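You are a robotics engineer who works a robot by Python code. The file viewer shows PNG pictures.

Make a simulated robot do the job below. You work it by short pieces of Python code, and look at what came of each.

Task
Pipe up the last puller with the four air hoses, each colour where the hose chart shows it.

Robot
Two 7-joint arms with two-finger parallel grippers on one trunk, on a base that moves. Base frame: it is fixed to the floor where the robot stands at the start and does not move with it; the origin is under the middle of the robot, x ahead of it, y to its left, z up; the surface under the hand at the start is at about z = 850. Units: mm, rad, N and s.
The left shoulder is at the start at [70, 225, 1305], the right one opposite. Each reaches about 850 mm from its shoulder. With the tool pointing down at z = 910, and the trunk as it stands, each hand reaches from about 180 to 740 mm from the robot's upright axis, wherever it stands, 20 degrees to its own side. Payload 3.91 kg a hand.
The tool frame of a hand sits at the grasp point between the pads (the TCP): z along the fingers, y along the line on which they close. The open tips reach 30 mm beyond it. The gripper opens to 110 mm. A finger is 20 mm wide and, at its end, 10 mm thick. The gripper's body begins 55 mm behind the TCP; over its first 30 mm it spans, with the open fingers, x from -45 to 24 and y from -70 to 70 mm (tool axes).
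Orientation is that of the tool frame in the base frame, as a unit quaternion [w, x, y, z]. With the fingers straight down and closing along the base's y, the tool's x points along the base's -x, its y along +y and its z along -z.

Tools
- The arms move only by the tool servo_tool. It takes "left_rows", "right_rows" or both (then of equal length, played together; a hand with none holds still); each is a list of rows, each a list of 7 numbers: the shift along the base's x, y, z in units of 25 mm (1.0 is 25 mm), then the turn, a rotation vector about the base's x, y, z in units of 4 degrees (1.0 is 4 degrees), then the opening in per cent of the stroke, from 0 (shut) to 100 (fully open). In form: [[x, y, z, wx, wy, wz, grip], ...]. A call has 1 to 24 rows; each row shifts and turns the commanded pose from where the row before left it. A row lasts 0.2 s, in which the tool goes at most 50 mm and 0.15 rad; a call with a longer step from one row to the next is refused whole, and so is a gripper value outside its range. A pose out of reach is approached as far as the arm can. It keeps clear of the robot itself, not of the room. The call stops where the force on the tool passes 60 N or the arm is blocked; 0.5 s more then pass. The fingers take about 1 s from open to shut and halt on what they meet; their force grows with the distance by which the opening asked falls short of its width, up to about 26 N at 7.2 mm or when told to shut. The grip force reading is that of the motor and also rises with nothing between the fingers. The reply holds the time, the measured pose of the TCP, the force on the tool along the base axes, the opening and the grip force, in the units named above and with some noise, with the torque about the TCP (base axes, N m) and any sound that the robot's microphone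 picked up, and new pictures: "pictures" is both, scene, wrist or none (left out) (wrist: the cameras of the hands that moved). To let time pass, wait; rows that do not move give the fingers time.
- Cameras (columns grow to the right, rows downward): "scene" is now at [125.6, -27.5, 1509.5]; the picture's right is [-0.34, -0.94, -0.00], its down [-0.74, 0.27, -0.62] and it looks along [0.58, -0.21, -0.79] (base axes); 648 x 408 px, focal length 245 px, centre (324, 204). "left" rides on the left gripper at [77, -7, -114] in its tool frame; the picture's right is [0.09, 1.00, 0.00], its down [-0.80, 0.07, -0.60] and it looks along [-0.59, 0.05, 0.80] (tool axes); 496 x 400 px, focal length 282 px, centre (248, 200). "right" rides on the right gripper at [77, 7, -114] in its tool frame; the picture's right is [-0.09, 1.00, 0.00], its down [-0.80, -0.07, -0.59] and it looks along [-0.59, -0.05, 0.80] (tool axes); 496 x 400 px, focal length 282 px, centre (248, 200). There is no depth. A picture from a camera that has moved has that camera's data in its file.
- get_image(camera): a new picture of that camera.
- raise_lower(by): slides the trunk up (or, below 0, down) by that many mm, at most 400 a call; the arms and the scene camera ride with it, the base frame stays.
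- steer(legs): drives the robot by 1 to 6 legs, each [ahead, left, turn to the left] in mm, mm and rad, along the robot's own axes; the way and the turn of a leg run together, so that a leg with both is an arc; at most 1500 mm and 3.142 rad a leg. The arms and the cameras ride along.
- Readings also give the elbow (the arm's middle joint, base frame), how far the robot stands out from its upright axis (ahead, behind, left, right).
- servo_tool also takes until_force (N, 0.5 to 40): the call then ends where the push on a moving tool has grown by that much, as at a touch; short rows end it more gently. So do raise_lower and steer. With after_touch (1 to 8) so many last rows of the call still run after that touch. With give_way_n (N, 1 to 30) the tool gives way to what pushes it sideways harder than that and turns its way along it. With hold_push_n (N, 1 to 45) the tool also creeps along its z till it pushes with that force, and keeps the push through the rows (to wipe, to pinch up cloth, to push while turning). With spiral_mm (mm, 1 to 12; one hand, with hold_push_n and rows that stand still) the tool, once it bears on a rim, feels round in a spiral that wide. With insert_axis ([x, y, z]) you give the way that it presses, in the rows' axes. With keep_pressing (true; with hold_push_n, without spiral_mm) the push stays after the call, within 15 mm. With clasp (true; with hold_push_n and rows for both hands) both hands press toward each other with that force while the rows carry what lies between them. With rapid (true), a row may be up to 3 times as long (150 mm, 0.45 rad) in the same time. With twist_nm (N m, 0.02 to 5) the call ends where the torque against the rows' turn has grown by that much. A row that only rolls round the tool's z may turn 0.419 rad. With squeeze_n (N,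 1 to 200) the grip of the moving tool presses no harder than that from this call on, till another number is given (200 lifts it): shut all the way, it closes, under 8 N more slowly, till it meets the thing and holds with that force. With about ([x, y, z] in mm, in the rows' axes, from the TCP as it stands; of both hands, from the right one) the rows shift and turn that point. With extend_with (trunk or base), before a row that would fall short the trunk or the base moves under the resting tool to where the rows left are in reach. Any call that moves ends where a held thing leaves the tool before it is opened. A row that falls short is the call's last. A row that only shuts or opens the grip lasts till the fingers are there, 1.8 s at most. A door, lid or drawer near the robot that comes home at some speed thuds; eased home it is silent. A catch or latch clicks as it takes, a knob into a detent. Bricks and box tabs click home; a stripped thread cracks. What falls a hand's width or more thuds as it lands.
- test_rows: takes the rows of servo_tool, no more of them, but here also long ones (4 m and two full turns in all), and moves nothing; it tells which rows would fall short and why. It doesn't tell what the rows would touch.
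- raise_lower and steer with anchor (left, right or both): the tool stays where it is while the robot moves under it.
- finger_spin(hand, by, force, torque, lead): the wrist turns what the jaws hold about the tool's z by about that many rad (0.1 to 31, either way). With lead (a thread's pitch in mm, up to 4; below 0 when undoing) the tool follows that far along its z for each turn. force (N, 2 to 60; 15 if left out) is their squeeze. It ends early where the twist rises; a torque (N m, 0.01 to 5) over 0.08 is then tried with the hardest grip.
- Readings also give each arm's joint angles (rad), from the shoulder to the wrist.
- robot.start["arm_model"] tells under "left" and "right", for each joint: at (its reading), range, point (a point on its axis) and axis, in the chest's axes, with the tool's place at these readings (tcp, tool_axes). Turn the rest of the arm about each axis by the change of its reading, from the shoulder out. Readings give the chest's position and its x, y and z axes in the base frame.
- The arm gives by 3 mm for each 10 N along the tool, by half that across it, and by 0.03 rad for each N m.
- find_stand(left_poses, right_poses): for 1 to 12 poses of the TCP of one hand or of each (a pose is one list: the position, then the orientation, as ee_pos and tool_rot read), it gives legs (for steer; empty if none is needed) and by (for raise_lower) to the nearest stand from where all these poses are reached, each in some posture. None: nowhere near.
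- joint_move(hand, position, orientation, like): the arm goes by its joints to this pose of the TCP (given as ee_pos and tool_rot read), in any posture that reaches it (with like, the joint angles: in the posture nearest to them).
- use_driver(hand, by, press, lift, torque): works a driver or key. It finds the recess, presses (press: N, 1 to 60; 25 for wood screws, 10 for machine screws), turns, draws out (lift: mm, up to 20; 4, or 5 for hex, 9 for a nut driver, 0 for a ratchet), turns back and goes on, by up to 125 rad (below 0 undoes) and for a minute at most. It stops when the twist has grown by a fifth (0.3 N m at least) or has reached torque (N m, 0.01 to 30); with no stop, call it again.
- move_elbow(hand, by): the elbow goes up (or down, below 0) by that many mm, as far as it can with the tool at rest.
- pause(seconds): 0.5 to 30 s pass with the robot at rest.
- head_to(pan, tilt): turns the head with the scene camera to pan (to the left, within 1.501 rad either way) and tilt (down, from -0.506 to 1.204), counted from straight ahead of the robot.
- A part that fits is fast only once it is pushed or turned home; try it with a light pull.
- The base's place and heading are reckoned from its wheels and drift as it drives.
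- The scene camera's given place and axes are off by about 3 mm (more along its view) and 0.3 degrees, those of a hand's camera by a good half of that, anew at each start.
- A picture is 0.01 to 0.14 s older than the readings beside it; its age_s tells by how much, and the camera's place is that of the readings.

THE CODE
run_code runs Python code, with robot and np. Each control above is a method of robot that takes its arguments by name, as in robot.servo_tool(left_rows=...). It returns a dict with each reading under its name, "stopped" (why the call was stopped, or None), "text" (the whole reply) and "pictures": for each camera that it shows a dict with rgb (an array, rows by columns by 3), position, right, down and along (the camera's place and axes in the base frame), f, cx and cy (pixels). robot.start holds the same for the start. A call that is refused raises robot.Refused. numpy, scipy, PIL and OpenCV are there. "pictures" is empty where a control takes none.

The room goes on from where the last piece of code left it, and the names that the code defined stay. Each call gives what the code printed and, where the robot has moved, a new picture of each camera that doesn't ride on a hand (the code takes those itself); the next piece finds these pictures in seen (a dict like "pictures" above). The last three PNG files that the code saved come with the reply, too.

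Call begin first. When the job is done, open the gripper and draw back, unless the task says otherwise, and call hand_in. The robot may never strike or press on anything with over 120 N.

Request:
begin()

```text
The code runs in /workdir/runs/start0.
t: 0.0
left_ee_pos: [372.8, 49.2, 1235.5]
left_tool_rot: [-0.001, 0.0, 1.0, 0.001]
left_ft_force: [-1.1, -0.2, -0.6]
left_moment: [-0.01, 0.03, -0.01]
left_opening: 110.1
left_gripper_force: 0.1
left_joint angles: [2.719, 0.326, -2.129, 2.051, -0.935, 0.894, -3.004]
left_elbow: [194.9, 305.5, 1565.9]
right_ee_pos: [408.6, -378.7, 1289.6]
right_tool_rot: [-0.001, 0.001, 1.0, 0.001]
right_ft_force: [0.5, 0.3, -0.1]
right_moment: [0.0, 0.02, -0.02]
right_opening: 110.0
right_gripper_force: 0.1
right_joint angles: [-0.073, 2.456, 0.264, 1.801, -1.435, 0.881, 2.026]
right_elbow: [108.2, -411.0, 1537.1]
trunk travel left (down, up): [-800.0, 140.0]
robot x, y, heading: [2.7, 0.6, 0.002]
stands out: [458.0, 265.0, 374.0, 490.0]
chest position: [3.6, -1.6, 1304.9]
chest axes: [[1.0, 0.0, -0.003], [0.0, 1.0, 0.0012], [0.003, -0.0012, 1.0]]
head pan, tilt: [-0.347, 0.901]
at 0 s; pictures: scene
```

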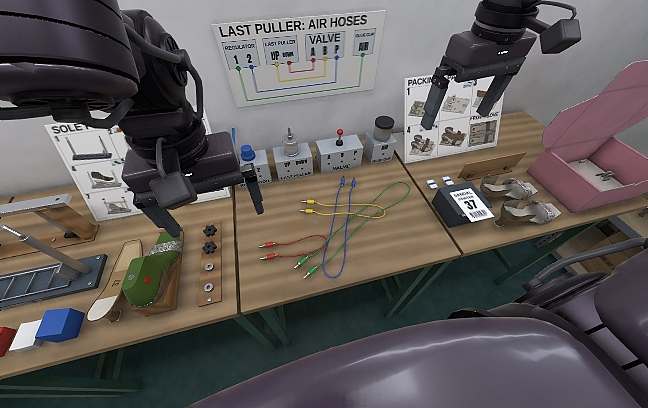

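```python
from PIL import Image
import cv2, json
print({k:v for k,v in robot.start.items() if k not in('pictures','text')})
def save(p,name,scale=2,crop=None):
    im=Image.fromarray(p['rgb'])
    if crop: im=im.crop(crop)
    im=im.resize((int(im.width*scale),int(im.height*scale)),Image.LANCZOS); im.save(name)
r=robot.get_image(camera='scene'); ps=r['pictures']['scene']
print({k:v for k,v in ps.items() if k!='rgb'})
save(ps,'s.png',4,(190,0,450,300))
for c in('left','right'):
    p=robot.get_image(camera=c)['pictures'][c]; save(p,c+'.png',2)
    print({k:v for k,v in p.items() if k!='rgb'})
```

```text
{'stopped': None, 't': 0.0, 'left_ee_pos': [372.8, 49.2, 1235.5], 'left_tool_rot': [-0.001, 0.0, 1.0, 0.001], 'left_ft_force': [-1.1, -0.2, -0.6], 'left_moment': [-0.01, 0.03, -0.01], 'left_opening': 110.1, 'left_gripper_force': 0.1, 'left_joint angles': [2.719, 0.326, -2.129, 2.051, -0.935, 0.894, -3.004], 'left_elbow': [194.9, 305.5, 1565.9], 'right_ee_pos': [408.6, -378.7, 1289.6], 'right_tool_rot': [-0.001, 0.001, 1.0, 0.001], 'right_ft_force': [0.5, 0.3, -0.1], 'right_moment': [0.0, 0.02, -0.02], 'right_opening': 110.0, 'right_gripper_force': 0.1, 'right_joint angles': [-0.073, 2.456, 0.264, 1.801, -1.435, 0.881, 2.026], 'right_elbow': [108.2, -411.0, 1537.1], 'trunk travel left (down, up)': [-800.0, 140.0], 'robot x, y, heading': [2.7, 0.6, 0.002], 'stands out': [458.0, 265.0, 374.0, 490.0], 'chest position': [3.6, -1.6, 1304.9], 'chest axes': [[1.0, 0.0, -0.003], [0.0, 1.0, 0.0012], [0.003, -0.0012, 1.0]], 'head pan, tilt': [-0.347, 0.901], 'arm_model': {'left': {'at': [2.7194, 0.32638, -2.13017, 2.04989, -0.9348, 0.89396, -3.00424], 'range': [[-1.15192, 2.96706], [-0.40143, 2.56563], [-2.56563, 2.56563], [0.03491, 2.51327], [-1.46608, 1.46608], [-2.00713, 2.00713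], [-3.00197, 3.00197]], 'point': [[66.0, 156.6, 0.2], [66.0, 226.6, 0.1], [100.7, 255.5, 78.0], [193.6, 307.0, 260.2], [305.8, 60.0, 170.7], [364.0, 51.9, 124.0], [364.3, 51.9, 69.0]], 'axis': [[0.0, -1.0, 0.0012], [-0.9134, 0.0005, 0.407], [-0.3855, -0.3216, -0.8648], [0.705, 0.502, -0.5009], [-0.6165, 0.0847, -0.7828], [0.1368, 0.9906, -0.0006], [-0.0051, 0.0013, 1.0]], 'slides': [False, False, False, False, False, False, False], 'tcp': [364.9, 51.7, -66.0], 'tool_axes': [[-1.0, -0.0001, -0.0051], [-0.0001, 1.0, -0.0013], [0.0051, -0.0013, -1.0]]}, 'right': {'at': [-0.07348, 2.45498, 0.26424, 1.80118, -1.43518, 0.88174, 2.02545], 'range': [[-1.15192, 2.96706], [-0.40143, 2.56563], [-2.56563, 2.56563], [0.03491, 2.51327], [-1.46608, 1.46608], [-2.00713, 2.00713], [-3.00197, 3.00197]], 'point': [[66.0, -153.4, 0.6], [66.0, -223.4, 0.7], [70.9, -280.4, 70.2], [101.8, -409.3, 234.3], [374.2, -323.4, 226.4], [399.9, -375.5, 178.9], [400.1, -375.5, 123.9]], 'axis': [[0.0, -1.0, 0.0012], [-0.9975, 0.0001, 0.0703], [0.0544, -0.6331, 0.7722], [-0.2175, 0.7473, 0.6279], [0.2756, -0.5702, 0.7739], [0.8983, 0.4393, 0.0038], [0.0048, -0.0013, -1.0]], 'slides': [False, False, False, False, False, False, False], 'tcp': [400.8, -375.7, -11.1], 'tool_axes': [[-1.0, -0.0001, -0.0048], [-0.0001, 1.0, -0.0013], [0.0048, -0.0013, -1.0]]}}}
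{'position': array([ 125.6,  -27.5, 1509.5]), 'right': array([-3.402e-01, -9.403e-01, -1.000e-04]), 'down': array([-0.7386,  0.2673, -0.6189]), 'along': array([ 0.582 , -0.2105, -0.7855]), 'f': 244.6, 'cx': 324.0, 'cy': 204.0, 'age_s': 0.041}
{'position': array([ 296.6,   42.3, 1350.8]), 'right': array([-0.0882,  0.9961,  0.0013]), 'down': array([0.8014, 0.0702, 0.5941]), 'along': array([ 0.5917,  0.0535, -0.8044]), 'f': 282.0, 'cx': 248.0, 'cy': 200.0, 'age_s': 0.041}
{'position': array([ 331.2, -372.2, 1403.1]), 'right': array([8.89e-02, 9.96e-01, 6.00e-04]), 'down': array([ 0.8012, -0.0719,  0.594 ]), 'along': array([ 0.5917, -0.0524, -0.8045]), 'f': 282.0, 'cx': 248.0, 'cy': 200.0, 'age_s': 0.055}
at 0 s; pictures: s.png, left.png, right.png
```

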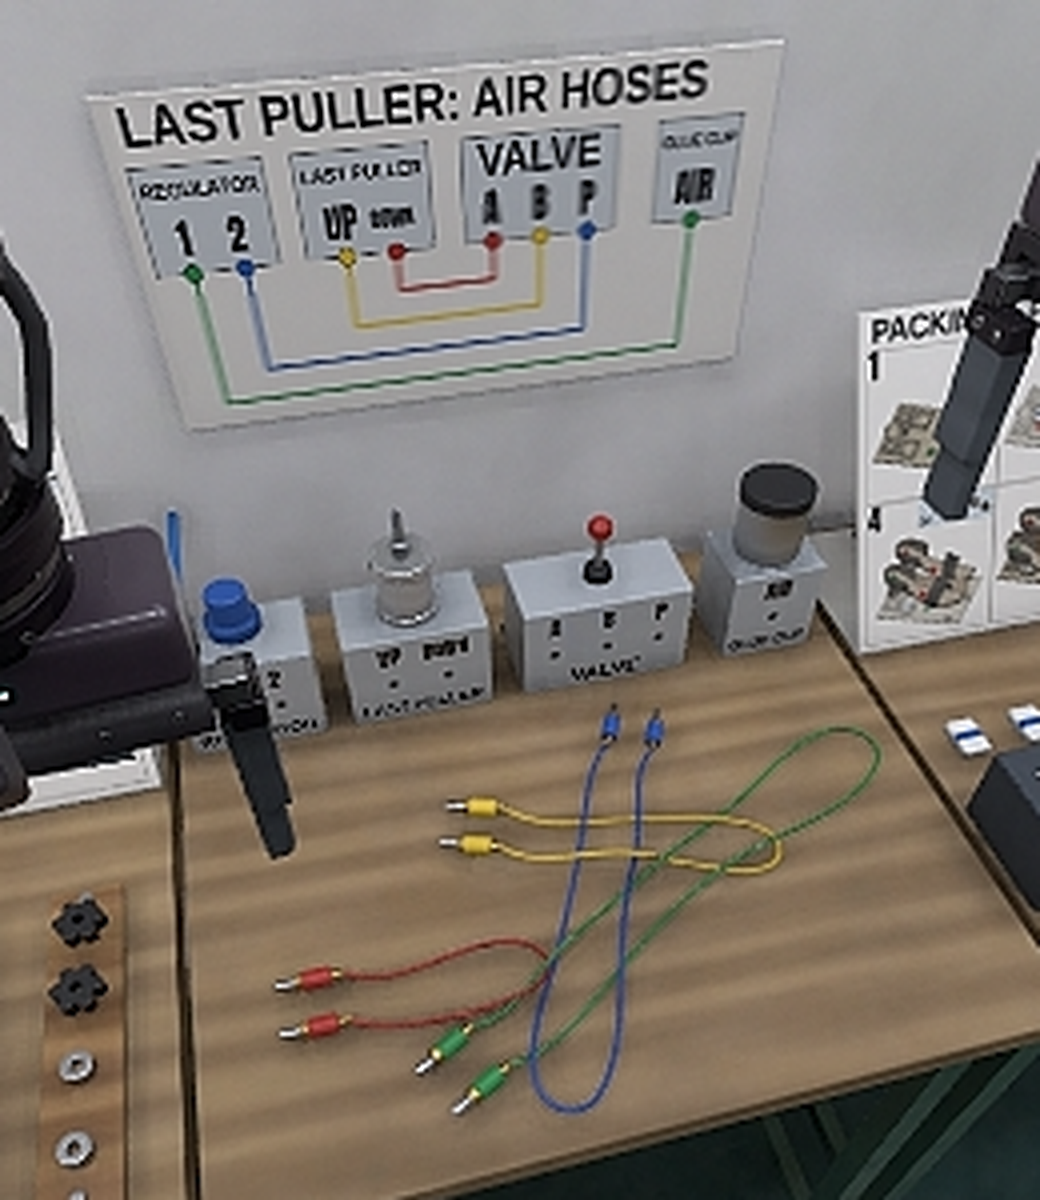

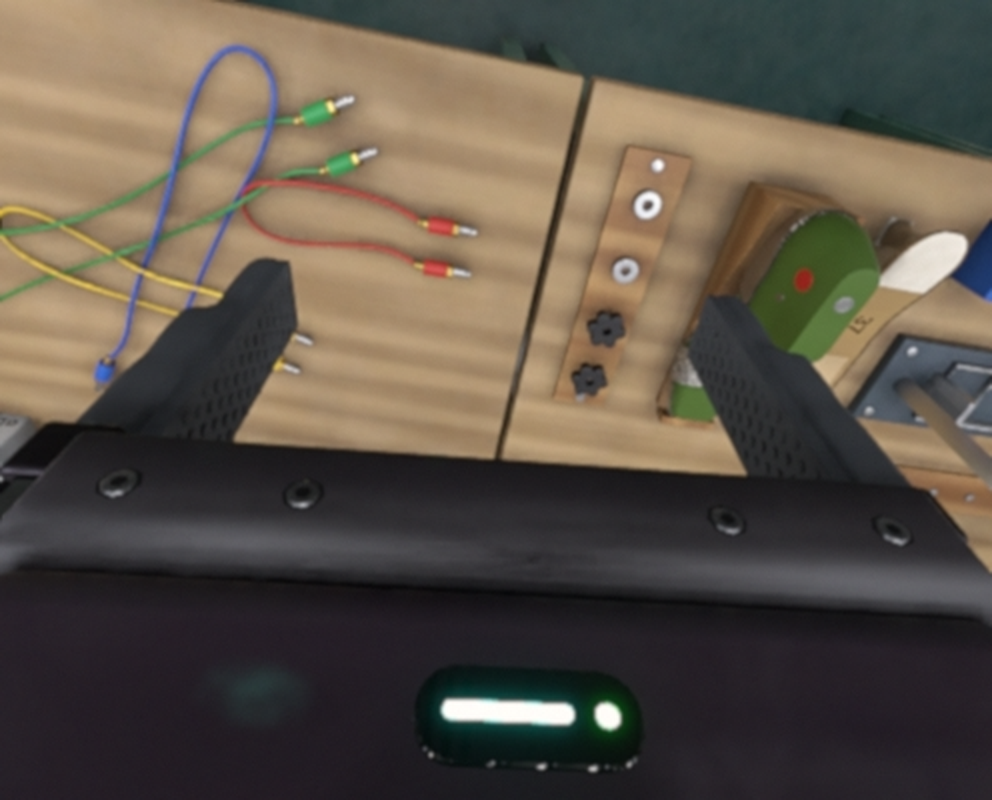

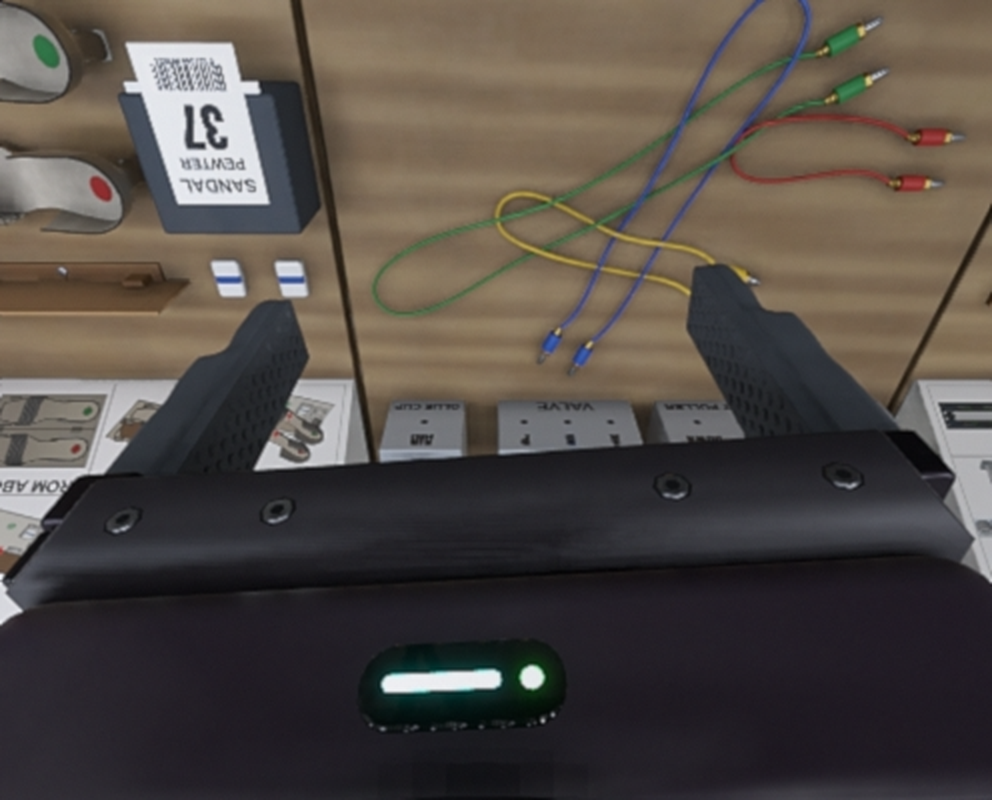

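```python
from scipy.spatial.transform import Rotation as Rot
np.set_printoptions(precision=2,suppress=True,linewidth=150)
def ray(p,u,v):
    d=np.array(p['along'])+np.array(p['right'])*(u-p['cx'])/p['f']+np.array(p['down'])*(v-p['cy'])/p['f']
    return np.array(p['position'],float),d/np.linalg.norm(d)
def onz(p,u,v,z):
    o,d=ray(p,u,v); return o+d*(z-o[2])/d[2]
def onx(p,u,v,x):
    o,d=ray(p,u,v); return o+d*(x-o[0])/d[0]
def proj(p,X):
    q=np.array(X,float)-p['position']; z=q@p['along']
    return np.array([p['cx']+p['f']*(q@p['right'])/z,p['cy']+p['f']*(q@p['down'])/z])
def tri(obs):
    A=np.zeros((3,3));b=np.zeros(3)
    for p,u,v in obs:
        o,d=ray(p,u,v);M=np.eye(3)-np.outer(d,d);A+=M;b+=M@o
    X=np.linalg.solve(A,b)
    return X,[np.round(proj(p,X)-[u,v],1) for p,u,v in obs]
pl=robot.get_image(camera='left')['pictures']['left']; pr=robot.get_image(camera='right')['pictures']['right']
S=lambda u,v:(ps,190+u/4,v/4)
print('red1',tri([S(318,978),(pl,436/2,269/2),(pr,914/2,183/2)]))
print('red2',tri([S(323,1025),(pl,441/2,227/2),(pr,934/2,137/2)]))
print('gr1',tri([S(452,1043),(pl,342/2,163/2),(pr,850/2,90/2)]))
print('gr2',tri([S(489,1081),(pl,317/2,111/2),(pr,843/2,41/2)]))
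print('bl1',tri([S(611,727),(pr,583/2,355/2)]))
print('bl2',tri([S(654,733),(pr,551/2,342/2)]))
print('A',tri([S(555,655),(pr,610/2,422/2)]))
print('B',tri([S(607,646),(pr,567/2,422/2)]))
print('P',tri([S(658,637),(pr,524/2,422/2)]))
print('AIR',tri([S(772,617),(pr,423/2,423/2)]))
print('DOWN',tri([S(448,674),(pr,697/2,422/2)]))
for n,(u,v) in dict(y1=(482,807),y2=(477,845),boxc=(525,692),boxr=(685,665),edge1=(400,1197),edge2=(1038,1035)).items(): print(n,onz(*S(u,v),850))
```

```text
red1 (array([515.92,   5.07, 857.76]), [array([-0.1,  0.8]), array([-0.7,  1.1]), array([0.2, 0.1])])
red2 (array([476.14,   8.99, 858.25]), [array([0.2, 0.9]), array([-0.5,  1.4]), array([0.4, 0.1])])
gr1 (array([431.14, -75.05, 856.21]), [array([0.4, 1.2]), array([-0.4,  2.2]), array([ 0.6, -0.2])])
gr2 (array([393.7 , -91.31, 857.92]), [array([0.6, 1.3]), array([-0.3,  2.9]), array([ 0.9, -0.4])])
bl1 (array([ 681.33, -302.69,  856.06]), [array([0.3, 0.5]), array([0.3, 0.9])])
bl2 (array([ 663.16, -338.15,  853.02]), [array([0.4, 0.6]), array([0.4, 1. ])])
A (array([ 755.88, -275.22,  888.52]), [array([0.3, 0.5]), array([0.3, 0.8])])
B (array([ 751.34, -325.38,  888.29]), [array([0.2, 0.4]), array([0.2, 0.7])])
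P (array([ 746.88, -375.53,  888.11]), [array([0.2, 0.4]), array([0.2, 0.7])])
AIR (array([ 742.02, -494.93,  882.2 ]), [array([0.2, 0.3]), array([0.2, 0.5])])
DOWN (array([ 763.79, -174.32,  889.98]), [array([0.3, 0.5]), array([0.3, 0.8])])
y1 [ 639.44 -163.71  850.  ]
y2 [ 601.97 -147.18  850.  ]
boxc [ 759.33 -245.58  850.  ]
boxr [ 741.31 -404.99  850.  ]
edge1 [345.12 -11.89 850.  ]
edge2 [ 298.4  -479.35  850.  ]
at 0 s; pictures: none, as the robot has not moved
```

```python
last=dict(robot.start)
def upd(r):
    global last
    for k,v in r.items():
        if k!='pictures': last[k]=v
    return r
def Rq(q): return Rot.from_quat([q[1],q[2],q[3],q[0]]).as_matrix()
def qR(R):
    q=Rot.from_matrix(R).as_quat(); return [float(q[3]),float(q[0]),float(q[1]),float(q[2])]
def RT(yaw,tilt,roll=0):
    return Rot.from_euler('ZYX',[yaw,-tilt,roll],degrees=True).as_matrix()@np.diag([-1.,1,-1])
def pose(h): return np.array(last[h+'_ee_pos'],float),Rq(last[h+'_tool_rot'])
grip={'left':100,'right':100}
def mkrows(p0,R0,p1,R1,g,step=35,rstep=0.11,n=None):
    d=np.array(p1,float)-p0; w=Rot.from_matrix(R1@R0.T).as_rotvec()
    if n is None: n=max(1,int(np.ceil(np.linalg.norm(d)/step)),int(np.ceil(np.linalg.norm(w)/rstep)))
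    return [[*map(float,d/n/25),*map(float,np.degrees(w)/n/4),float(g)]]*n
def st(h,r=None):
    p,R=pose(h); e=Rot.from_matrix(R@np.diag([-1.,1,-1])).as_euler('ZYX',degrees=True)
    print(h,'t',last['t'],'pos',p,'yaw/tilt/roll',e*[1,-1,1],'F',last[h+'_ft_force'],'open',last[h+'_opening'],'gf',last[h+'_gripper_force'],'j',np.array(last[h+'_joint angles']),'stop',last['stopped'])
def servo(h,rows,**k):
    r=upd(robot.servo_tool(**{h+'_rows':rows},**k)); return r
def goto(h,p,R=None,g=None,step=35,rstep=0.11,quiet=False,**k):
    if g is not None: grip[h]=g
    p0,R0=pose(h)
    if R is None: R=R0
    rows=mkrows(p0,R0,p,R,grip[h],step,rstep)
    for i in range(0,len(rows),24):
        r=servo(h,rows[i:i+24],**k)
        if r['stopped']: print(r['text']); break
    if not quiet: st(h)
    return r
def test(h,wps):
    p0,R0=pose(h); rows=[]
    for p,R in wps:
        rows+=mkrows(p0,R0,p,R,grip[h],n=1); p0,R0=np.array(p,float),R
    r=robot.test_rows(**{h+'_rows':rows}); return r['text']
def pic(c):
    r=robot.get_image(camera=c); return r['pictures'][c]
print(test('left',[([330,330,1235],RT(0,0))]))
r=goto('left',[330,330,1235],RT(0,0)); print(r['text'])
for P in ([755,-60,913],[735,-275,913],[720,-495,913]):
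    print(P,test('right',[([550,-300,1050],RT(-5,15)),(P,RT(-5,15))]))
print(test('right',[([550,-300,1050],RT(-5,15)),([450,-150,1000],RT(120,15)),([394,-91,882],RT(120,15))]))
```

```text
left hand would fall short: row 1 (row 1: joint 1, 7 at its end (1 is at the shoulder); short by 230.0 mm and 0.0 rad; another posture of the arm reaches the last pose; with extend_with the robot looks for a place from which the rows are in reach)
left t 1.7 pos [ 359.8  103.9 1237.8] yaw/tilt/roll [ 0.   -0.11  0.11] F [0.0, -0.1, 0.2] open 110.1 gf 0.0 j [ 2.97  0.36 -2.4   2.19 -0.7   0.95 -3.01] stop None
t: 1.7
left_ee_pos: [359.8, 103.9, 1237.8]
left_tool_rot: [-0.001, 0.0, 1.0, 0.001]
left_ft_force: [0.0, -0.1, 0.2]
left_moment: [0.02, 0.02, -0.02]
left_opening: 110.1
left_gripper_force: 0.0
left_joint angles: [2.972, 0.365, -2.403, 2.194, -0.698, 0.949, -3.009]
left_elbow: [133.4, 316.9, 1584.1]
left hand out of reach, approached as far as the arm can: row 2 (row 2: joint 1, 7 at its end (1 is at the shoulder); short by 6.0 mm and 0.0 rad)
right_ee_pos: [408.7, -378.5, 1289.5]
right_tool_rot: [-0.001, 0.001, 1.0, 0.001]
right_ft_force: [0.0, -0.2, 0.3]
right_moment: [0.01, 0.02, 0.0]
right_opening: 110.0
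right_gripper_force: 0.1
right_joint angles: [-0.075, 2.457, 0.264, 1.798, -1.436, 0.885, 2.023]
right_elbow: [108.2, -411.0, 1537.1]
left joints allow a turn about the tool's z of: [0.0, -6.109]
trunk travel left (down, up): [-800.0, 140.0]
robot x, y, heading: [2.7, 0.6, 0.002]
stands out: [459.0, 265.0, 392.0, 490.0]
chest position: [3.1, -1.4, 1303.3]
chest axes: [[1.0, 0.0, -0.0029], [0.0, 1.0, 0.0011], [0.0029, -0.0011, 1.0]]
head pan, tilt: [-0.347, 0.901]
[755, -60, 913] right hand would fall short: row 2 (row 2: joint 1, 2 at its end (1 is at the shoulder); short by 260.0 mm and 0.0 rad; the last pose is in reach with the trunk moved by -150.0 mm; with extend_with the robot looks for a place from which the rows are in reach)
[735, -275, 913] right hand would fall short: row 2 (row 2: joint 1, 2 at its end (1 is at the shoulder); short by 147.0 mm and 0.0 rad; another posture of the arm reaches the last pose; with extend_with the robot looks for a place from which the rows are in reach)
[720, -495, 913] right hand would fall short: row 2 (row 2: joint 1, 2 at its end (1 is at the shoulder); short by 148.0 mm and 0.0 rad; the last pose is in reach with the trunk moved by -150.0 mm; with extend_with the robot looks for a place from which the rows are in reach)
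right hand would fall short: row 3 (row 3: joint 1, 2 at its end (1 is at the shoulder); short by 105.0 mm and 0.0 rad; another posture of the arm reaches the last pose; with extend_with the robot looks for a place from which the rows are in reach)
at 2 s; pictures: scene
```

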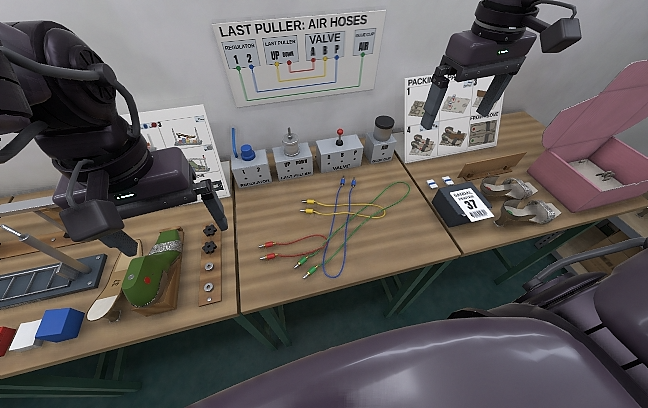

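```python
from scipy.optimize import least_squares
AM=robot.start['arm_model']
def fk(h,q,full=False):
    m=AM[h]; R=np.eye(3); t=np.zeros(3); pts=[]
    for i in range(7):
        a=np.array(m['axis'][i]);a=a/np.linalg.norm(a); c=np.array(m['point'][i])
        pts.append(R@c+t)
        Ri=Rot.from_rotvec(a*(q[i]-m['at'][i])).as_matrix()
        t=t+R@(c-Ri@c); R=R@Ri
    p=R@np.array(m['tcp'])+t; Rt=R@np.array(m['tool_axes']).T
    return (p,Rt,np.array(pts)) if full else (p,Rt)
def chest(): return np.array(last['chest position'],float),np.array(last['chest axes']).T
for h in('left','right'):
    p,R=fk(h,last[h+'_joint angles']);c,C=chest();print(c+C@p,pose(h)[0])
def ik(h,p,R,q0,c=None,C=None,reg=0.0):
    if c is None: c,C=chest()
    if C is None: C=np.eye(3)
    pc=C.T@(np.array(p,float)-c);Rc=C.T@R
    rg=np.array(AM[h]['range']); mid=rg.mean(1); hw=(rg[:,1]-rg[:,0])/2
    def f(q):
        a,B=fk(h,q); return np.r_[(a-pc),200*Rot.from_matrix(B@Rc.T).as_rotvec(),1.5*((q-mid)/hw)**4]
    s=least_squares(f,np.clip(q0,rg[:,0]+1e-3,rg[:,1]-1e-3),bounds=(rg[:,0],rg[:,1]),max_nfev=60)
    return s.x,np.linalg.norm(s.fun[:6]),np.min(np.minimum(s.x-rg[:,0],rg[:,1]-s.x))
rng=np.random.default_rng(0)
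def ikall(h,p,R,n=12,**k):
    rg=np.array(AM[h]['range']);out=[]
    for i in range(n):
        q,e,m=ik(h,p,R,rng.uniform(rg[:,0],rg[:,1]),**k)
        if e<1 and not any(np.linalg.norm(q-o[0])<0.4 for o in out): out.append((q,e,m))
    return sorted(out,key=lambda o:-o[2])
for cz in(1305,1200):
  c=np.array([70,-60,cz]);print('chest',c)
  for P,R in (([755,-10,913],RT(-5,15)),([720,-495,913],RT(-5,15)),([394,-91,882],RT(120,15)),([500,5,882],RT(90,15))):
    print(P)
    for q,e,m in ikall('right',P,R,c=c,n=8): print('   ',q,round(m,2),'elbow',fk('right',q,True)[2][3]+c)
```

```text
[ 355.68  105.26 1237.37] [ 359.8  103.9 1237.8]
[ 404.08 -377.07 1291.1 ] [ 408.7 -378.5 1289.5]
chest [  70  -60 1305]
[755, -10, 913]
[720, -495, 913]
    [ 0.76  0.41  0.16  0.75 -0.8  -1.22  0.51] 0.67 elbow [ 340.63 -404.93 1121.95]
    [ 1.01  0.05  0.72  0.63  1.   -1.02 -1.45] 0.46 elbow [ 397.74 -312.85 1160.7 ]
    [ 1.3   0.65 -1.55  0.59 -1.05  0.    1.59] 0.41 elbow [ 377.81 -449.86 1240.73]
[394, -91, 882]
    [ 1.32  0.53 -1.88  1.9  -1.03 -0.16  0.78] 0.44 elbow [ 394.9  -417.84 1232.88]
    [-0.22 -0.06 -0.49  1.96  0.42 -1.84 -2.03] 0.17 elbow [  89.42 -255.81 1009.93]
[500, 5, 882]
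    [ 1.31  0.2  -1.8   1.46 -1.01 -0.13  1.2 ] 0.45 elbow [ 422.64 -324.49 1224.77]
chest [  70  -60 1200]
[755, -10, 913]
    [ 1.16 -0.31 -0.38  0.46 -0.55 -1.37  1.1 ] 0.1 elbow [ 403.95 -186.1  1105.09]
    [ 1.48 -0.4   2.57  0.08  0.79  1.   -1.79] 0.0 elbow [ 413.64 -176.19 1157.97]
[720, -495, 913]
    [ 1.63  0.75 -1.88  0.84 -1.14  0.16  1.8 ] 0.32 elbow [ 367.68 -474.84 1209.48]
[394, -91, 882]
    [ 1.68  0.54 -1.92  2.11 -1.04  0.07  1.02] 0.4 elbow [ 401.74 -422.   1224.61]
[500, 5, 882]
    [ 1.65  0.22 -1.88  1.66 -1.02  0.09  1.46] 0.45 elbow [ 432.47 -329.77 1219.61]
at 2 s; pictures: none, as the robot has not moved
```

```python
QR=np.array([1.4,0.6,-1.8,1.5,-1.0,0,1.5])
for h,P,R in(('right',[420,-330,1180],RT(0,-10)),('left',[380,330,1230],RT(0,0)),('left',[380,330,1230],RT(-60,20))):
    print(h,P)
    for q,e,m in ikall(h,P,R,n=10): print('   ',q,round(m,2),'elbow',fk(h,q,True)[2][3]+chest()[0])
print(ik('right',[420,-330,1180],RT(0,-10),QR))
```

```text
right [420, -330, 1180]
    [-0.42  2.46  0.39  1.85 -1.27  0.81  2.28] 0.11 elbow [ 182.71 -408.68 1513.03]
    [ 2.51 -0.38  2.31  1.89  1.07  0.89 -2.91] 0.02 elbow [ 247.78 -126.25 1524.8 ]
    [ 2.61  0.81 -2.57  1.82 -1.46  0.71  2.22] 0.0 elbow [ 191.55 -433.31 1482.68]
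left [380, 330, 1230]
    [-0.03  2.38  0.27  2.09 -1.24  0.78  2.36] 0.18 elbow [  95.46  427.8  1524.01]
left [380, 330, 1230]
    [ 0.31  2.18 -0.05  2.15 -1.05  0.79  1.3 ] 0.36 elbow [  35.6   472.16 1471.62]
    [ 2.8  -0.24  2.18  2.14  1.17  0.75  2.09] 0.16 elbow [ 178.76  168.91 1577.63]
(array([ 2.61,  0.81, -2.57,  1.82, -1.46,  0.71,  2.22]), np.float64(0.02517646687103532), np.float64(2.0246027077064355e-12))
at 2 s; pictures: none, as the robot has not moved
```

```python
QL=np.array([1.4,0.6,-1.8,1.5,-1.0,0,1.5])
for h,P,R in(('right',[400,-330,1050],RT(0,-10)),('right',[500,-330,1050],RT(0,15)),('left',[420,300,1200],RT(-20,60)),('left',[500,150,1080],RT(-80,40)),('left',[680,20,950],RT(-90,45))):
    print(h,P)
    for q,e,m in ikall(h,P,R,n=10): print('   ',q,round(m,2),'elbow',fk(h,q,True)[2][3]+chest()[0])
```

```text
right [400, -330, 1050]
    [ 2.23  1.03 -2.39  1.92 -1.38  0.35  2.32] 0.09 elbow [ 209.18 -474.79 1395.01]
right [500, -330, 1050]
    [ 1.91  1.16 -1.98  1.86 -1.24 -0.07  2.25] 0.23 elbow [ 199.56 -492.94 1342.56]
    [ 0.28  0.08  0.22  1.97  0.17 -2.01 -0.38] 0.0 elbow [ 171.03 -253.21 1022.56]
    [ 2.21 -0.39  2.37  1.92  0.86  0.13 -3.  ] 0.0 elbow [ 304.54 -123.42 1461.11]
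left [420, 300, 1200]
    [ 2.76  2.23 -2.2   2.51 -1.28 -0.17  1.63] 0.0 elbow [  17.05  471.38 1138.82]
left [500, 150, 1080]
    [ 1.55  1.08 -1.6   1.83 -0.94  0.38  1.04] 0.52 elbow [ 228.38  480.18 1300.25]
    [-0.86  2.29  0.53  1.89 -0.28  0.54  1.36] 0.28 elbow [ 235.97  444.46 1423.76]
left [680, 20, 950]
    [ 1.37  0.04 -2.19  0.37 -0.32  1.06  1.11] 0.34 elbow [ 361.57  219.32 1234.01]
at 2 s; pictures: none, as the robot has not moved
```

```python
def jm(h,P,R,q0):
    q,e,m=ik(h,P,R,q0); print('plan',q,round(e,2),round(m,2))
    r=upd(robot.joint_move(hand=h,position=list(map(float,P)),orientation=qR(R),like=list(map(float,q)))); st(h); return r
jm('left',[480,260,1150],RT(-80,40),[1.55,1.08,-1.6,1.83,-0.94,0.38,1.04])
jm('right',[500,-330,1050],RT(0,15),[1.91,1.16,-1.98,1.86,-1.24,-0.07,2.25])
print(last['text'])
a=pic('right');save(a,'right.png');b=pic('left');save(b,'left.png')
```

```text
plan [ 1.94  1.3  -1.82  1.8  -1.14  0.64  0.86] 0.01 0.33
left t 7.3 pos [ 479.5  259.8 1150.3] yaw/tilt/roll [-79.71  39.84  -0.27] F [-0.4, -0.7, 0.2] open 110.1 gf 0.1 j [ 1.82  1.32 -1.69  1.82 -1.17  0.61  0.85] stop None
plan [ 1.89  1.17 -1.97  1.86 -1.23 -0.08  2.24] 0.01 0.23
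right t 12.1 pos [ 500.1 -330.4 1049.8] yaw/tilt/roll [-0.02 14.93  0.12] F [-0.7, 0.1, 0.3] open 110.0 gf 0.0 j [ 1.78  1.2  -1.83  1.87 -1.28 -0.1   2.24] stop None
t: 12.1
left_ee_pos: [479.3, 259.5, 1150.5]
left_tool_rot: [0.262, 0.603, 0.72, -0.221]
left_ft_force: [0.3, 0.0, -1.0]
left_moment: [0.01, 0.03, 0.0]
left_opening: 110.1
left_gripper_force: 0.0
left_joint angles: [1.843, 1.318, -1.705, 1.82, -1.171, 0.614, 0.855]
left_elbow: [162.5, 509.5, 1328.9]
right_ee_pos: [500.1, -330.4, 1049.8]
right_tool_rot: [0.13, 0.0, 0.992, 0.001]
right_ft_force: [-0.7, 0.1, 0.3]
right_moment: [-0.02, -0.01, -0.03]
right_opening: 110.0
right_gripper_force: 0.0
right_joint angles: [1.785, 1.196, -1.831, 1.874, -1.281, -0.103, 2.236]
right_elbow: [196.3, -497.4, 1329.9]
trunk travel left (down, up): [-800.0, 140.0]
robot x, y, heading: [2.7, 0.6, 0.002]
stands out: [550.0, 265.0, 577.0, 568.0]
chest position: [5.2, -1.3, 1306.4]
chest axes: [[1.0, 0.0, -0.0037], [0.0, 1.0, -0.0001], [0.0037, 0.0001, 1.0]]
head pan, tilt: [-0.347, 0.901]
at 12 s; pictures: scene, right.png, left.png
```

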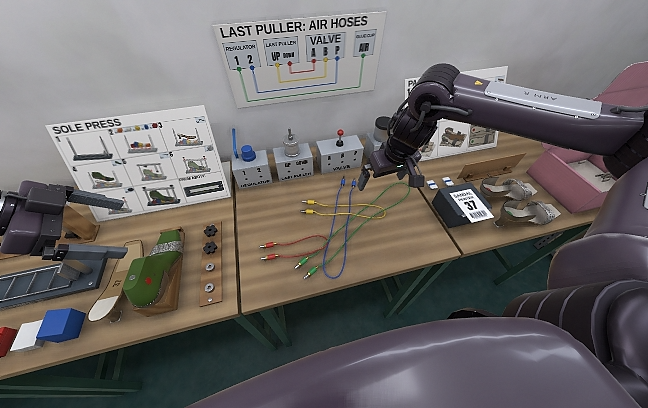

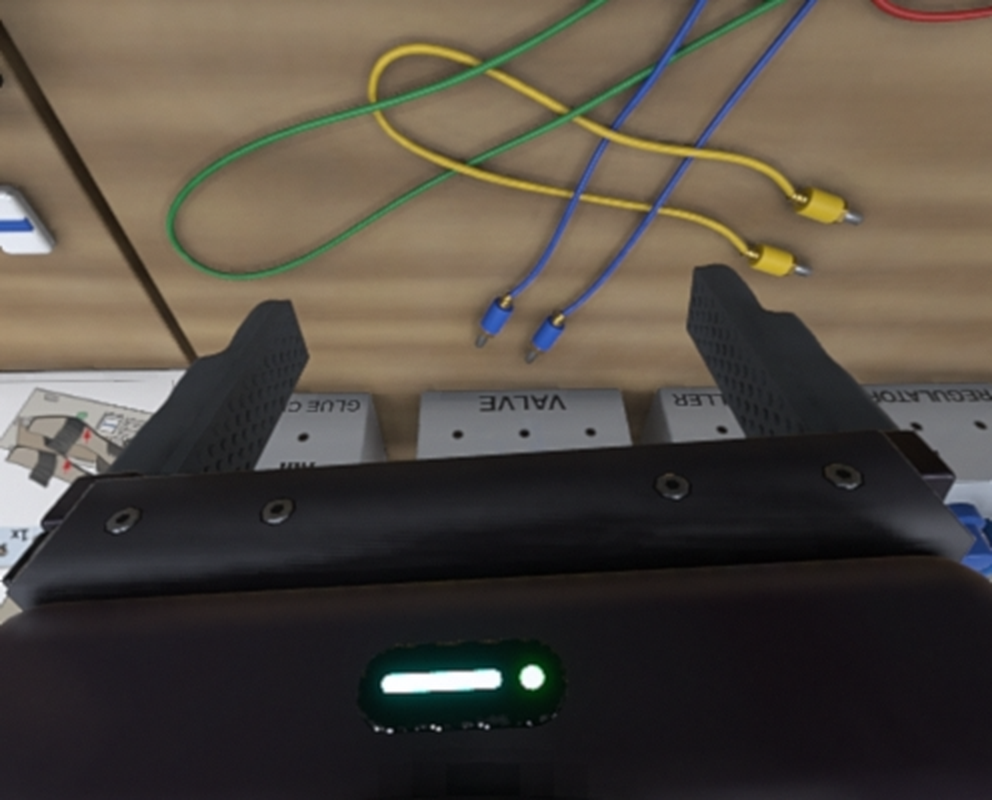

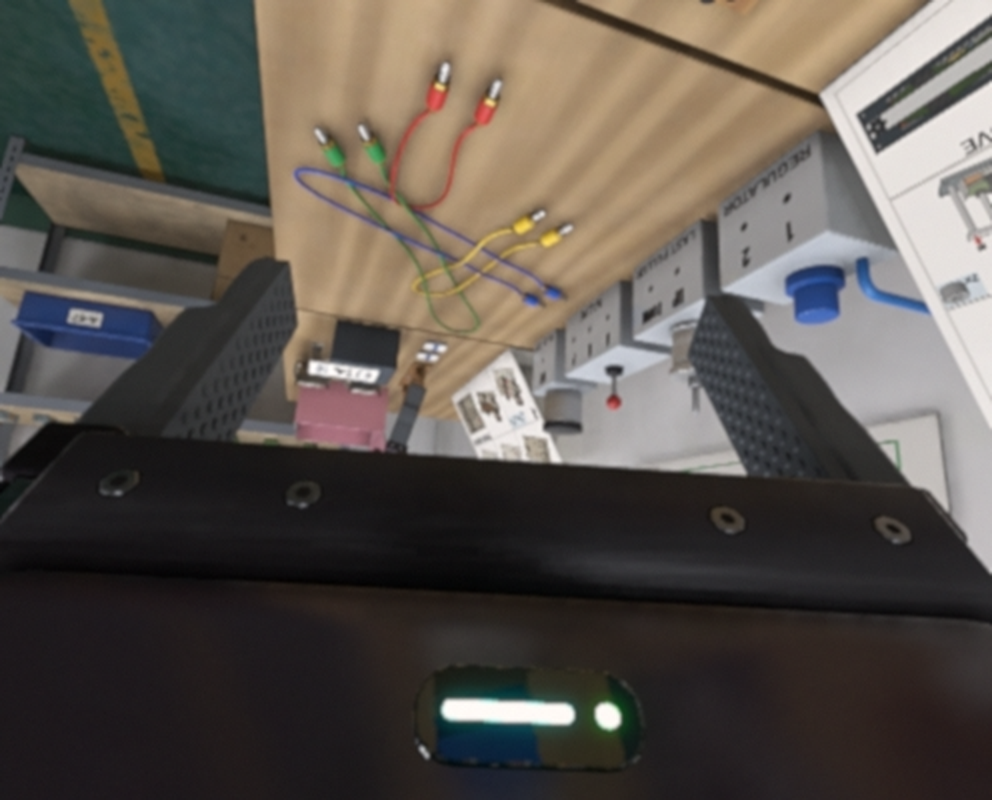

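```python
save(a,'z1.png',5,(150,0,450,200))
goto('right',[440,-200,1020],RT(0,0))
a2=pic('right');save(a2,'right.png',3,(0,0,496,240))
goto('right',[330,-200,1000],RT(0,-25))
a3=pic('right');save(a3,'right2.png',2)
```

```text
right t 14.3 pos [ 442.5 -201.4 1020.7] yaw/tilt/roll [-0.11  0.   -0.11] F [-0.6, -0.7, -0.1] open 110.0 gf 0.1 j [ 1.88  0.81 -2.03  1.95 -1.28  0.11  2.68] stop None
right t 15.5 pos [ 329.5 -196.7  999.9] yaw/tilt/roll [ -0.27 -24.96  -0.18] F [-0.2, -0.8, -0.3] open 110.0 gf 0.2 j [ 1.85  0.77 -2.12  2.02 -1.33  0.43  2.73] stop None
at 15 s; pictures: scene, z1.png, right.png, right2.png
```

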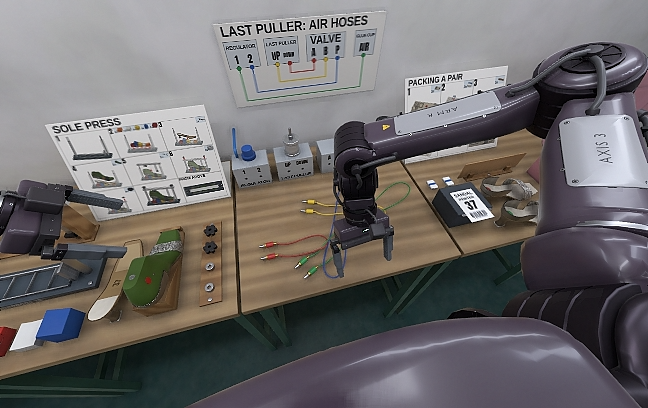

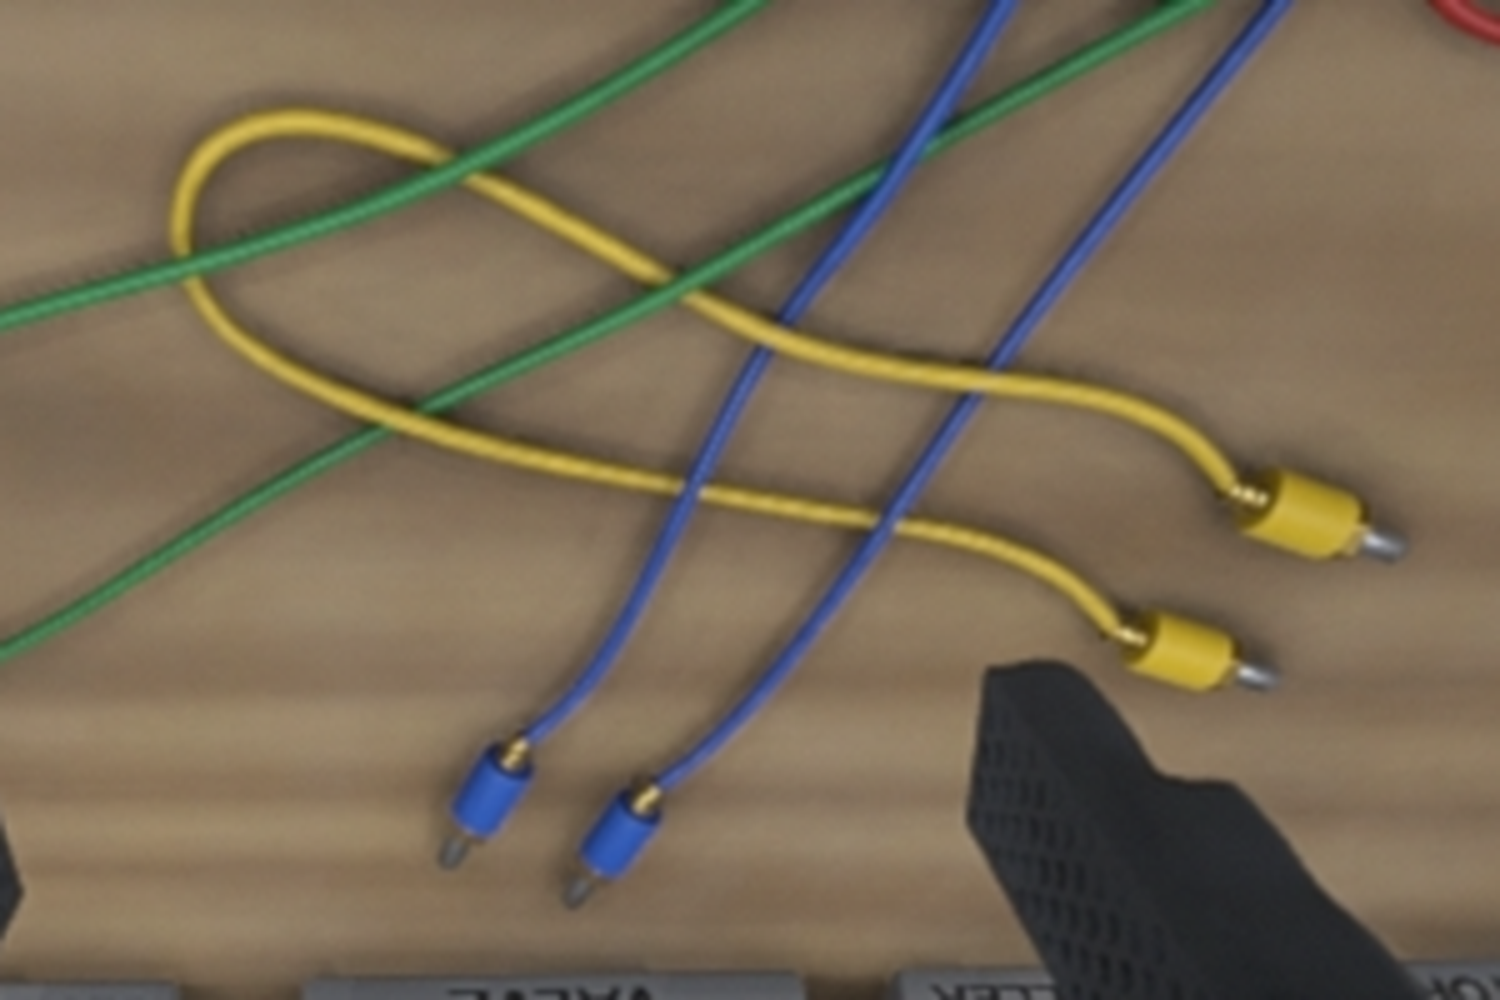

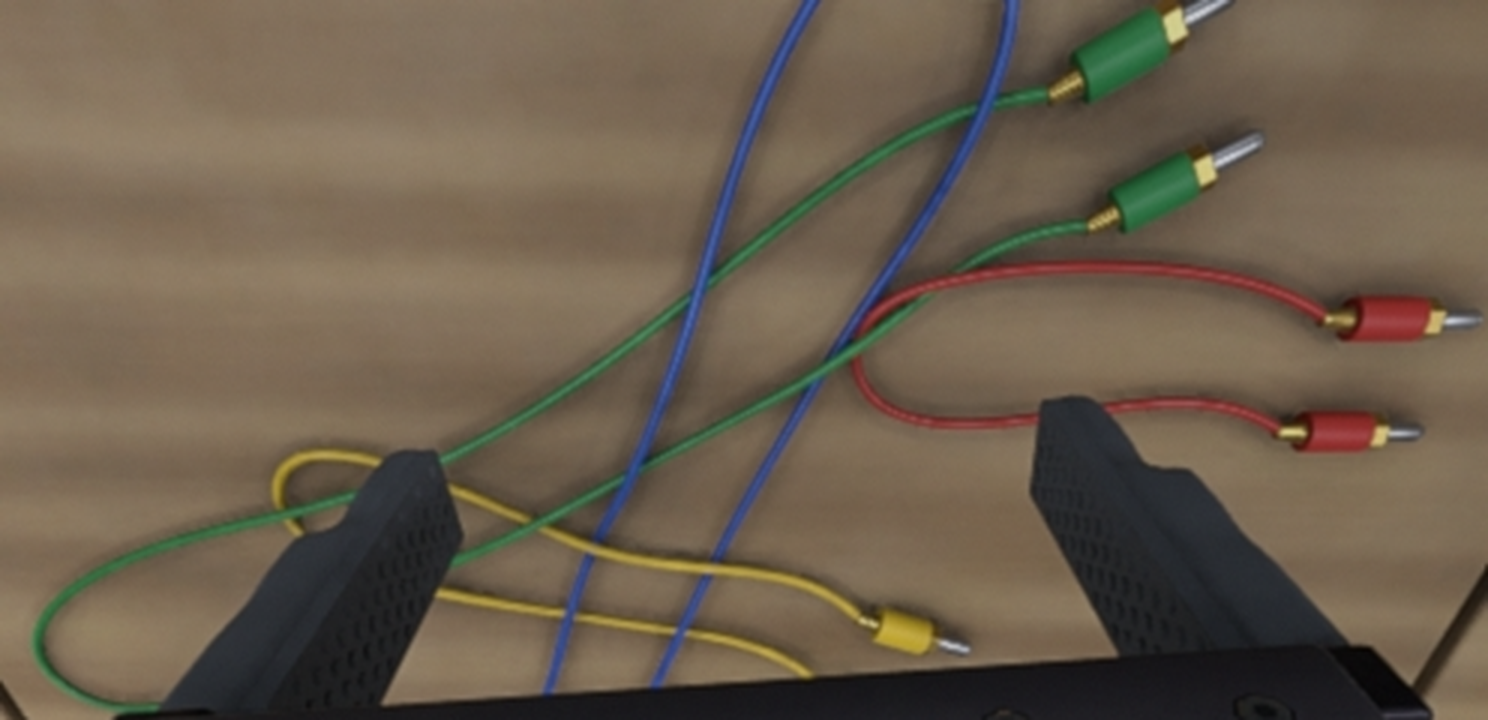

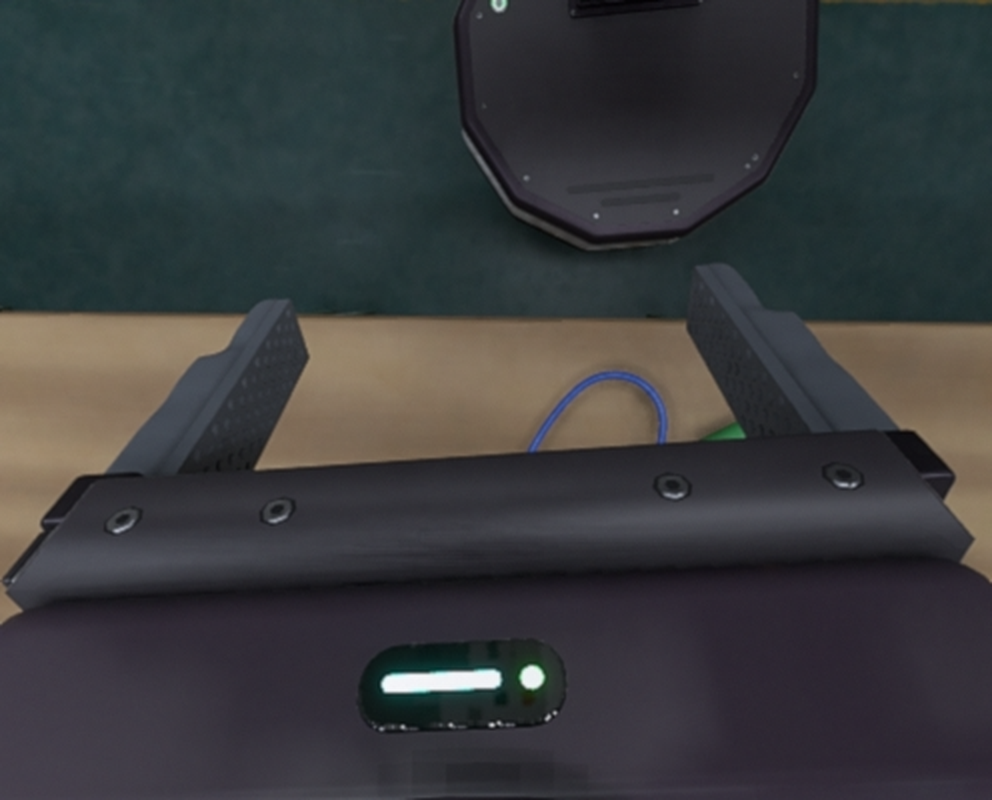

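```python
sc=seen['scene']
save(sc,'z1.png',5,(180,240,480,380))
for uv in((277,348),(388,313),(283,343)): print(uv,onz(sc,*uv,0))
for z in(0,100,200): print(z,onz(a3,310,124,z),onz(a3,229,40,z),onz(a3,409,30,z))
print(onz(a3,10,155,850),onz(a3,490,161,850))
for c in([85,0,1305],[85,0,1250],[85,30,1250]):
  c=np.array(c);print('chest',c)
  for P,R in (([765,-10,913],RT(-5,15)),([720,-495,913],RT(-5,15)),([394,-91,882],RT(120,15)),([500,5,882],RT(90,15)),([620,-160,882],RT(66,15)),([670,-320,882],RT(-30,15))):
    q,e,m=ik('right',P,R,QR,c=c); print(P,q,round(e,1),round(m,2))
```

```text
(277, 348) [404.7  140.07   0.  ]
(388, 313) [ 358.89 -507.73    0.  ]
(283, 343) [416.78 104.06   0.  ]
0 [253.93  11.76   0.  ] [ -70.77 -273.1     0.  ] [-43.53 375.43   0.  ]
100 [258.67  -6.04 100.  ] [ -37.43 -265.8   100.  ] [-12.59 325.59 100.  ]
200 [263.41 -23.84 200.  ] [  -4.08 -258.51  200.  ] [ 18.36 275.74 200.  ]
[ 299.78 -447.01  850.  ] [343.38  32.37 850.  ]
chest [  85    0 1305]
[765, -10, 913] [ 1.   -0.17 -0.5   0.5  -0.54 -1.19  1.07] 0.0 0.23
[720, -495, 913] [ 1.35  0.68 -1.76  0.48 -0.99  0.22  1.57] 0.0 0.44
[394, -91, 882] [ 1.26  0.75 -1.84  2.02 -1.05 -0.2   0.65] 0.0 0.42
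[500, 5, 882] [ 1.3   0.41 -1.79  1.64 -1.01 -0.17  1.17] 0.0 0.46
[620, -160, 882] [ 1.29  0.68 -1.7   1.4  -0.99 -0.04  1.1 ] 0.0 0.47
[670, -320, 882] [ 1.09  0.75 -1.33  1.18 -1.16 -0.47  2.38] 0.0 0.31
chest [  85    0 1250]
[765, -10, 913] [ 1.17 -0.15 -0.61  0.43 -0.97 -1.11  1.5 ] 0.0 0.25
[720, -495, 913] [ 1.47  0.77 -1.77  0.64 -1.09  0.17  1.6 ] 0.0 0.38
[394, -91, 882] [ 1.48  0.77 -1.9   2.15 -1.08 -0.09  0.79] 0.0 0.36
[500, 5, 882] [ 1.49  0.42 -1.85  1.76 -1.02 -0.06  1.31] 0.0 0.45
[620, -160, 882] [ 1.46  0.71 -1.79  1.51 -1.03  0.03  1.21] 0.0 0.43
[670, -320, 882] [ 1.38  0.8  -1.65  1.3  -1.19 -0.29  2.57] 0.0 0.27
chest [  85   30 1250]
[765, -10, 913] [ 1.15 -0.07 -0.64  0.5  -1.07 -1.08  1.58] 0.1 0.33
[720, -495, 913] [ 1.48  0.7  -1.91  0.46 -1.05  0.34  1.56] 0.0 0.41
[394, -91, 882] [ 1.46  0.88 -1.89  2.17 -1.09 -0.08  0.71] 0.0 0.34
[500, 5, 882] [ 1.48  0.51 -1.85  1.81 -1.02 -0.07  1.26] 0.0 0.44
[620, -160, 882] [ 1.46  0.78 -1.79  1.51 -1.04  0.05  1.15] 0.0 0.43
[670, -320, 882] [ 1.37  0.85 -1.64  1.28 -1.17 -0.27  2.5 ] 0.0 0.29
at 15 s; pictures: z1.png
```

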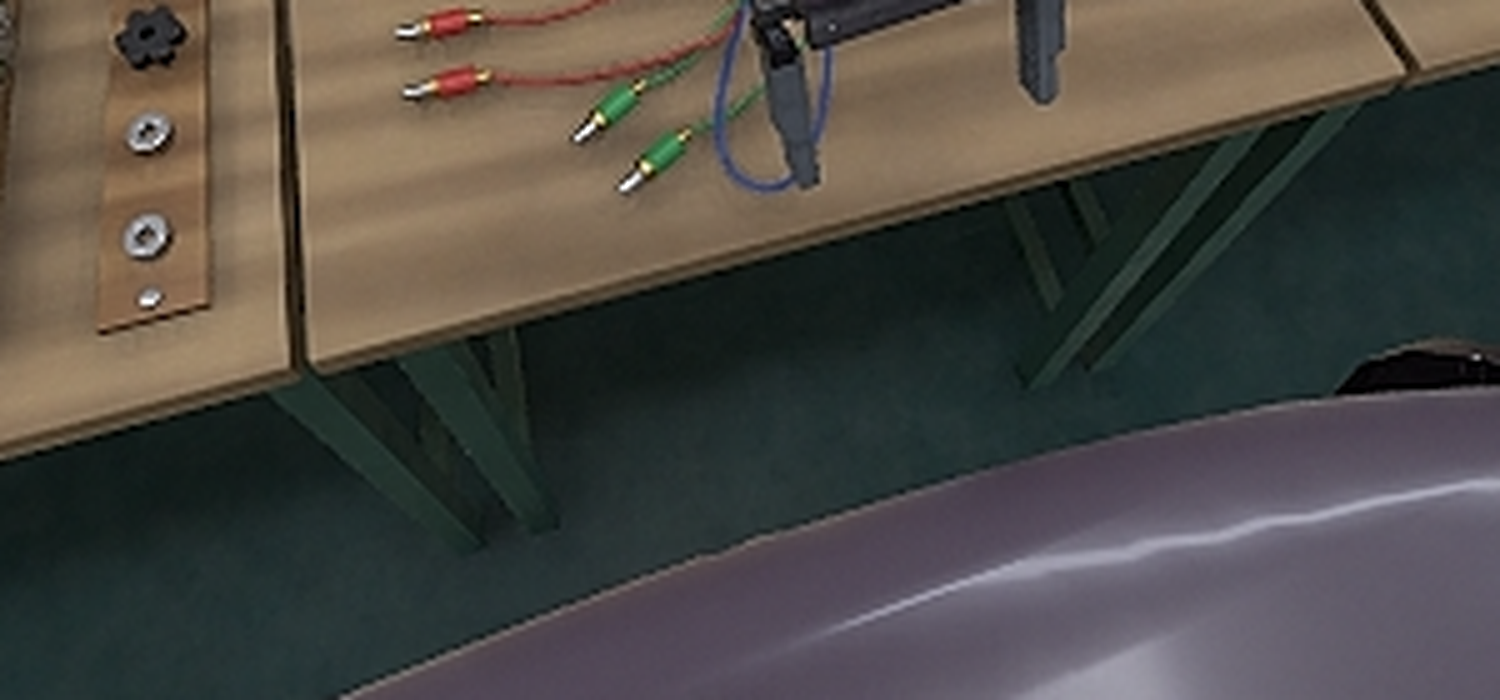

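```python
print(onz(sc,180+545/5,240+530/5,0))
goto('right',[440,-280,1060],RT(0,20))
r=upd(robot.steer(legs=[[90,0,0]])); print(r['stopped'])
r=upd(robot.raise_lower(by=-40)); print(r['text'])
```

```text
[391.91  77.1    0.  ]
right t 18.1 pos [ 438.3 -279.6 1060.2] yaw/tilt/roll [ 0.24 20.04 -0.04] F [-0.9, 0.8, 0.1] open 110.0 gf 0.0 j [ 2.09  1.25 -2.12  2.24 -1.22 -0.2   2.5 ] stop None
None
t: 21.1
left_ee_pos: [572.8, 258.8, 1110.2]
left_tool_rot: [0.262, 0.603, 0.72, -0.221]
left_ft_force: [1.0, -0.2, -0.3]
left_moment: [0.0, 0.02, 0.01]
left_opening: 110.1
left_gripper_force: 0.1
left_joint angles: [1.852, 1.316, -1.714, 1.819, -1.169, 0.616, 0.857]
left_elbow: [256.2, 508.8, 1289.2]
right_ee_pos: [530.3, -280.7, 1019.9]
right_tool_rot: [0.174, -0.001, 0.985, 0.0]
right_ft_force: [0.1, -0.3, 0.2]
right_moment: [-0.03, -0.02, 0.01]
right_opening: 110.0
right_gripper_force: 0.0
right_joint angles: [2.093, 1.253, -2.135, 2.238, -1.215, -0.202, 2.499]
right_elbow: [259.2, -504.4, 1311.7]
trunk travel left (down, up): [-761.0, 179.0]
robot x, y, heading: [92.1, 0.9, 0.003]
stands out: [550.0, 265.0, 577.0, 578.0]
chest position: [97.4, -0.1, 1267.4]
chest axes: [[1.0, 0.0, -0.0032], [0.0, 1.0, -0.0002], [0.0032, 0.0002, 1.0]]
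head pan, tilt: [-0.347, 0.901]
at 21 s; pictures: scene
```

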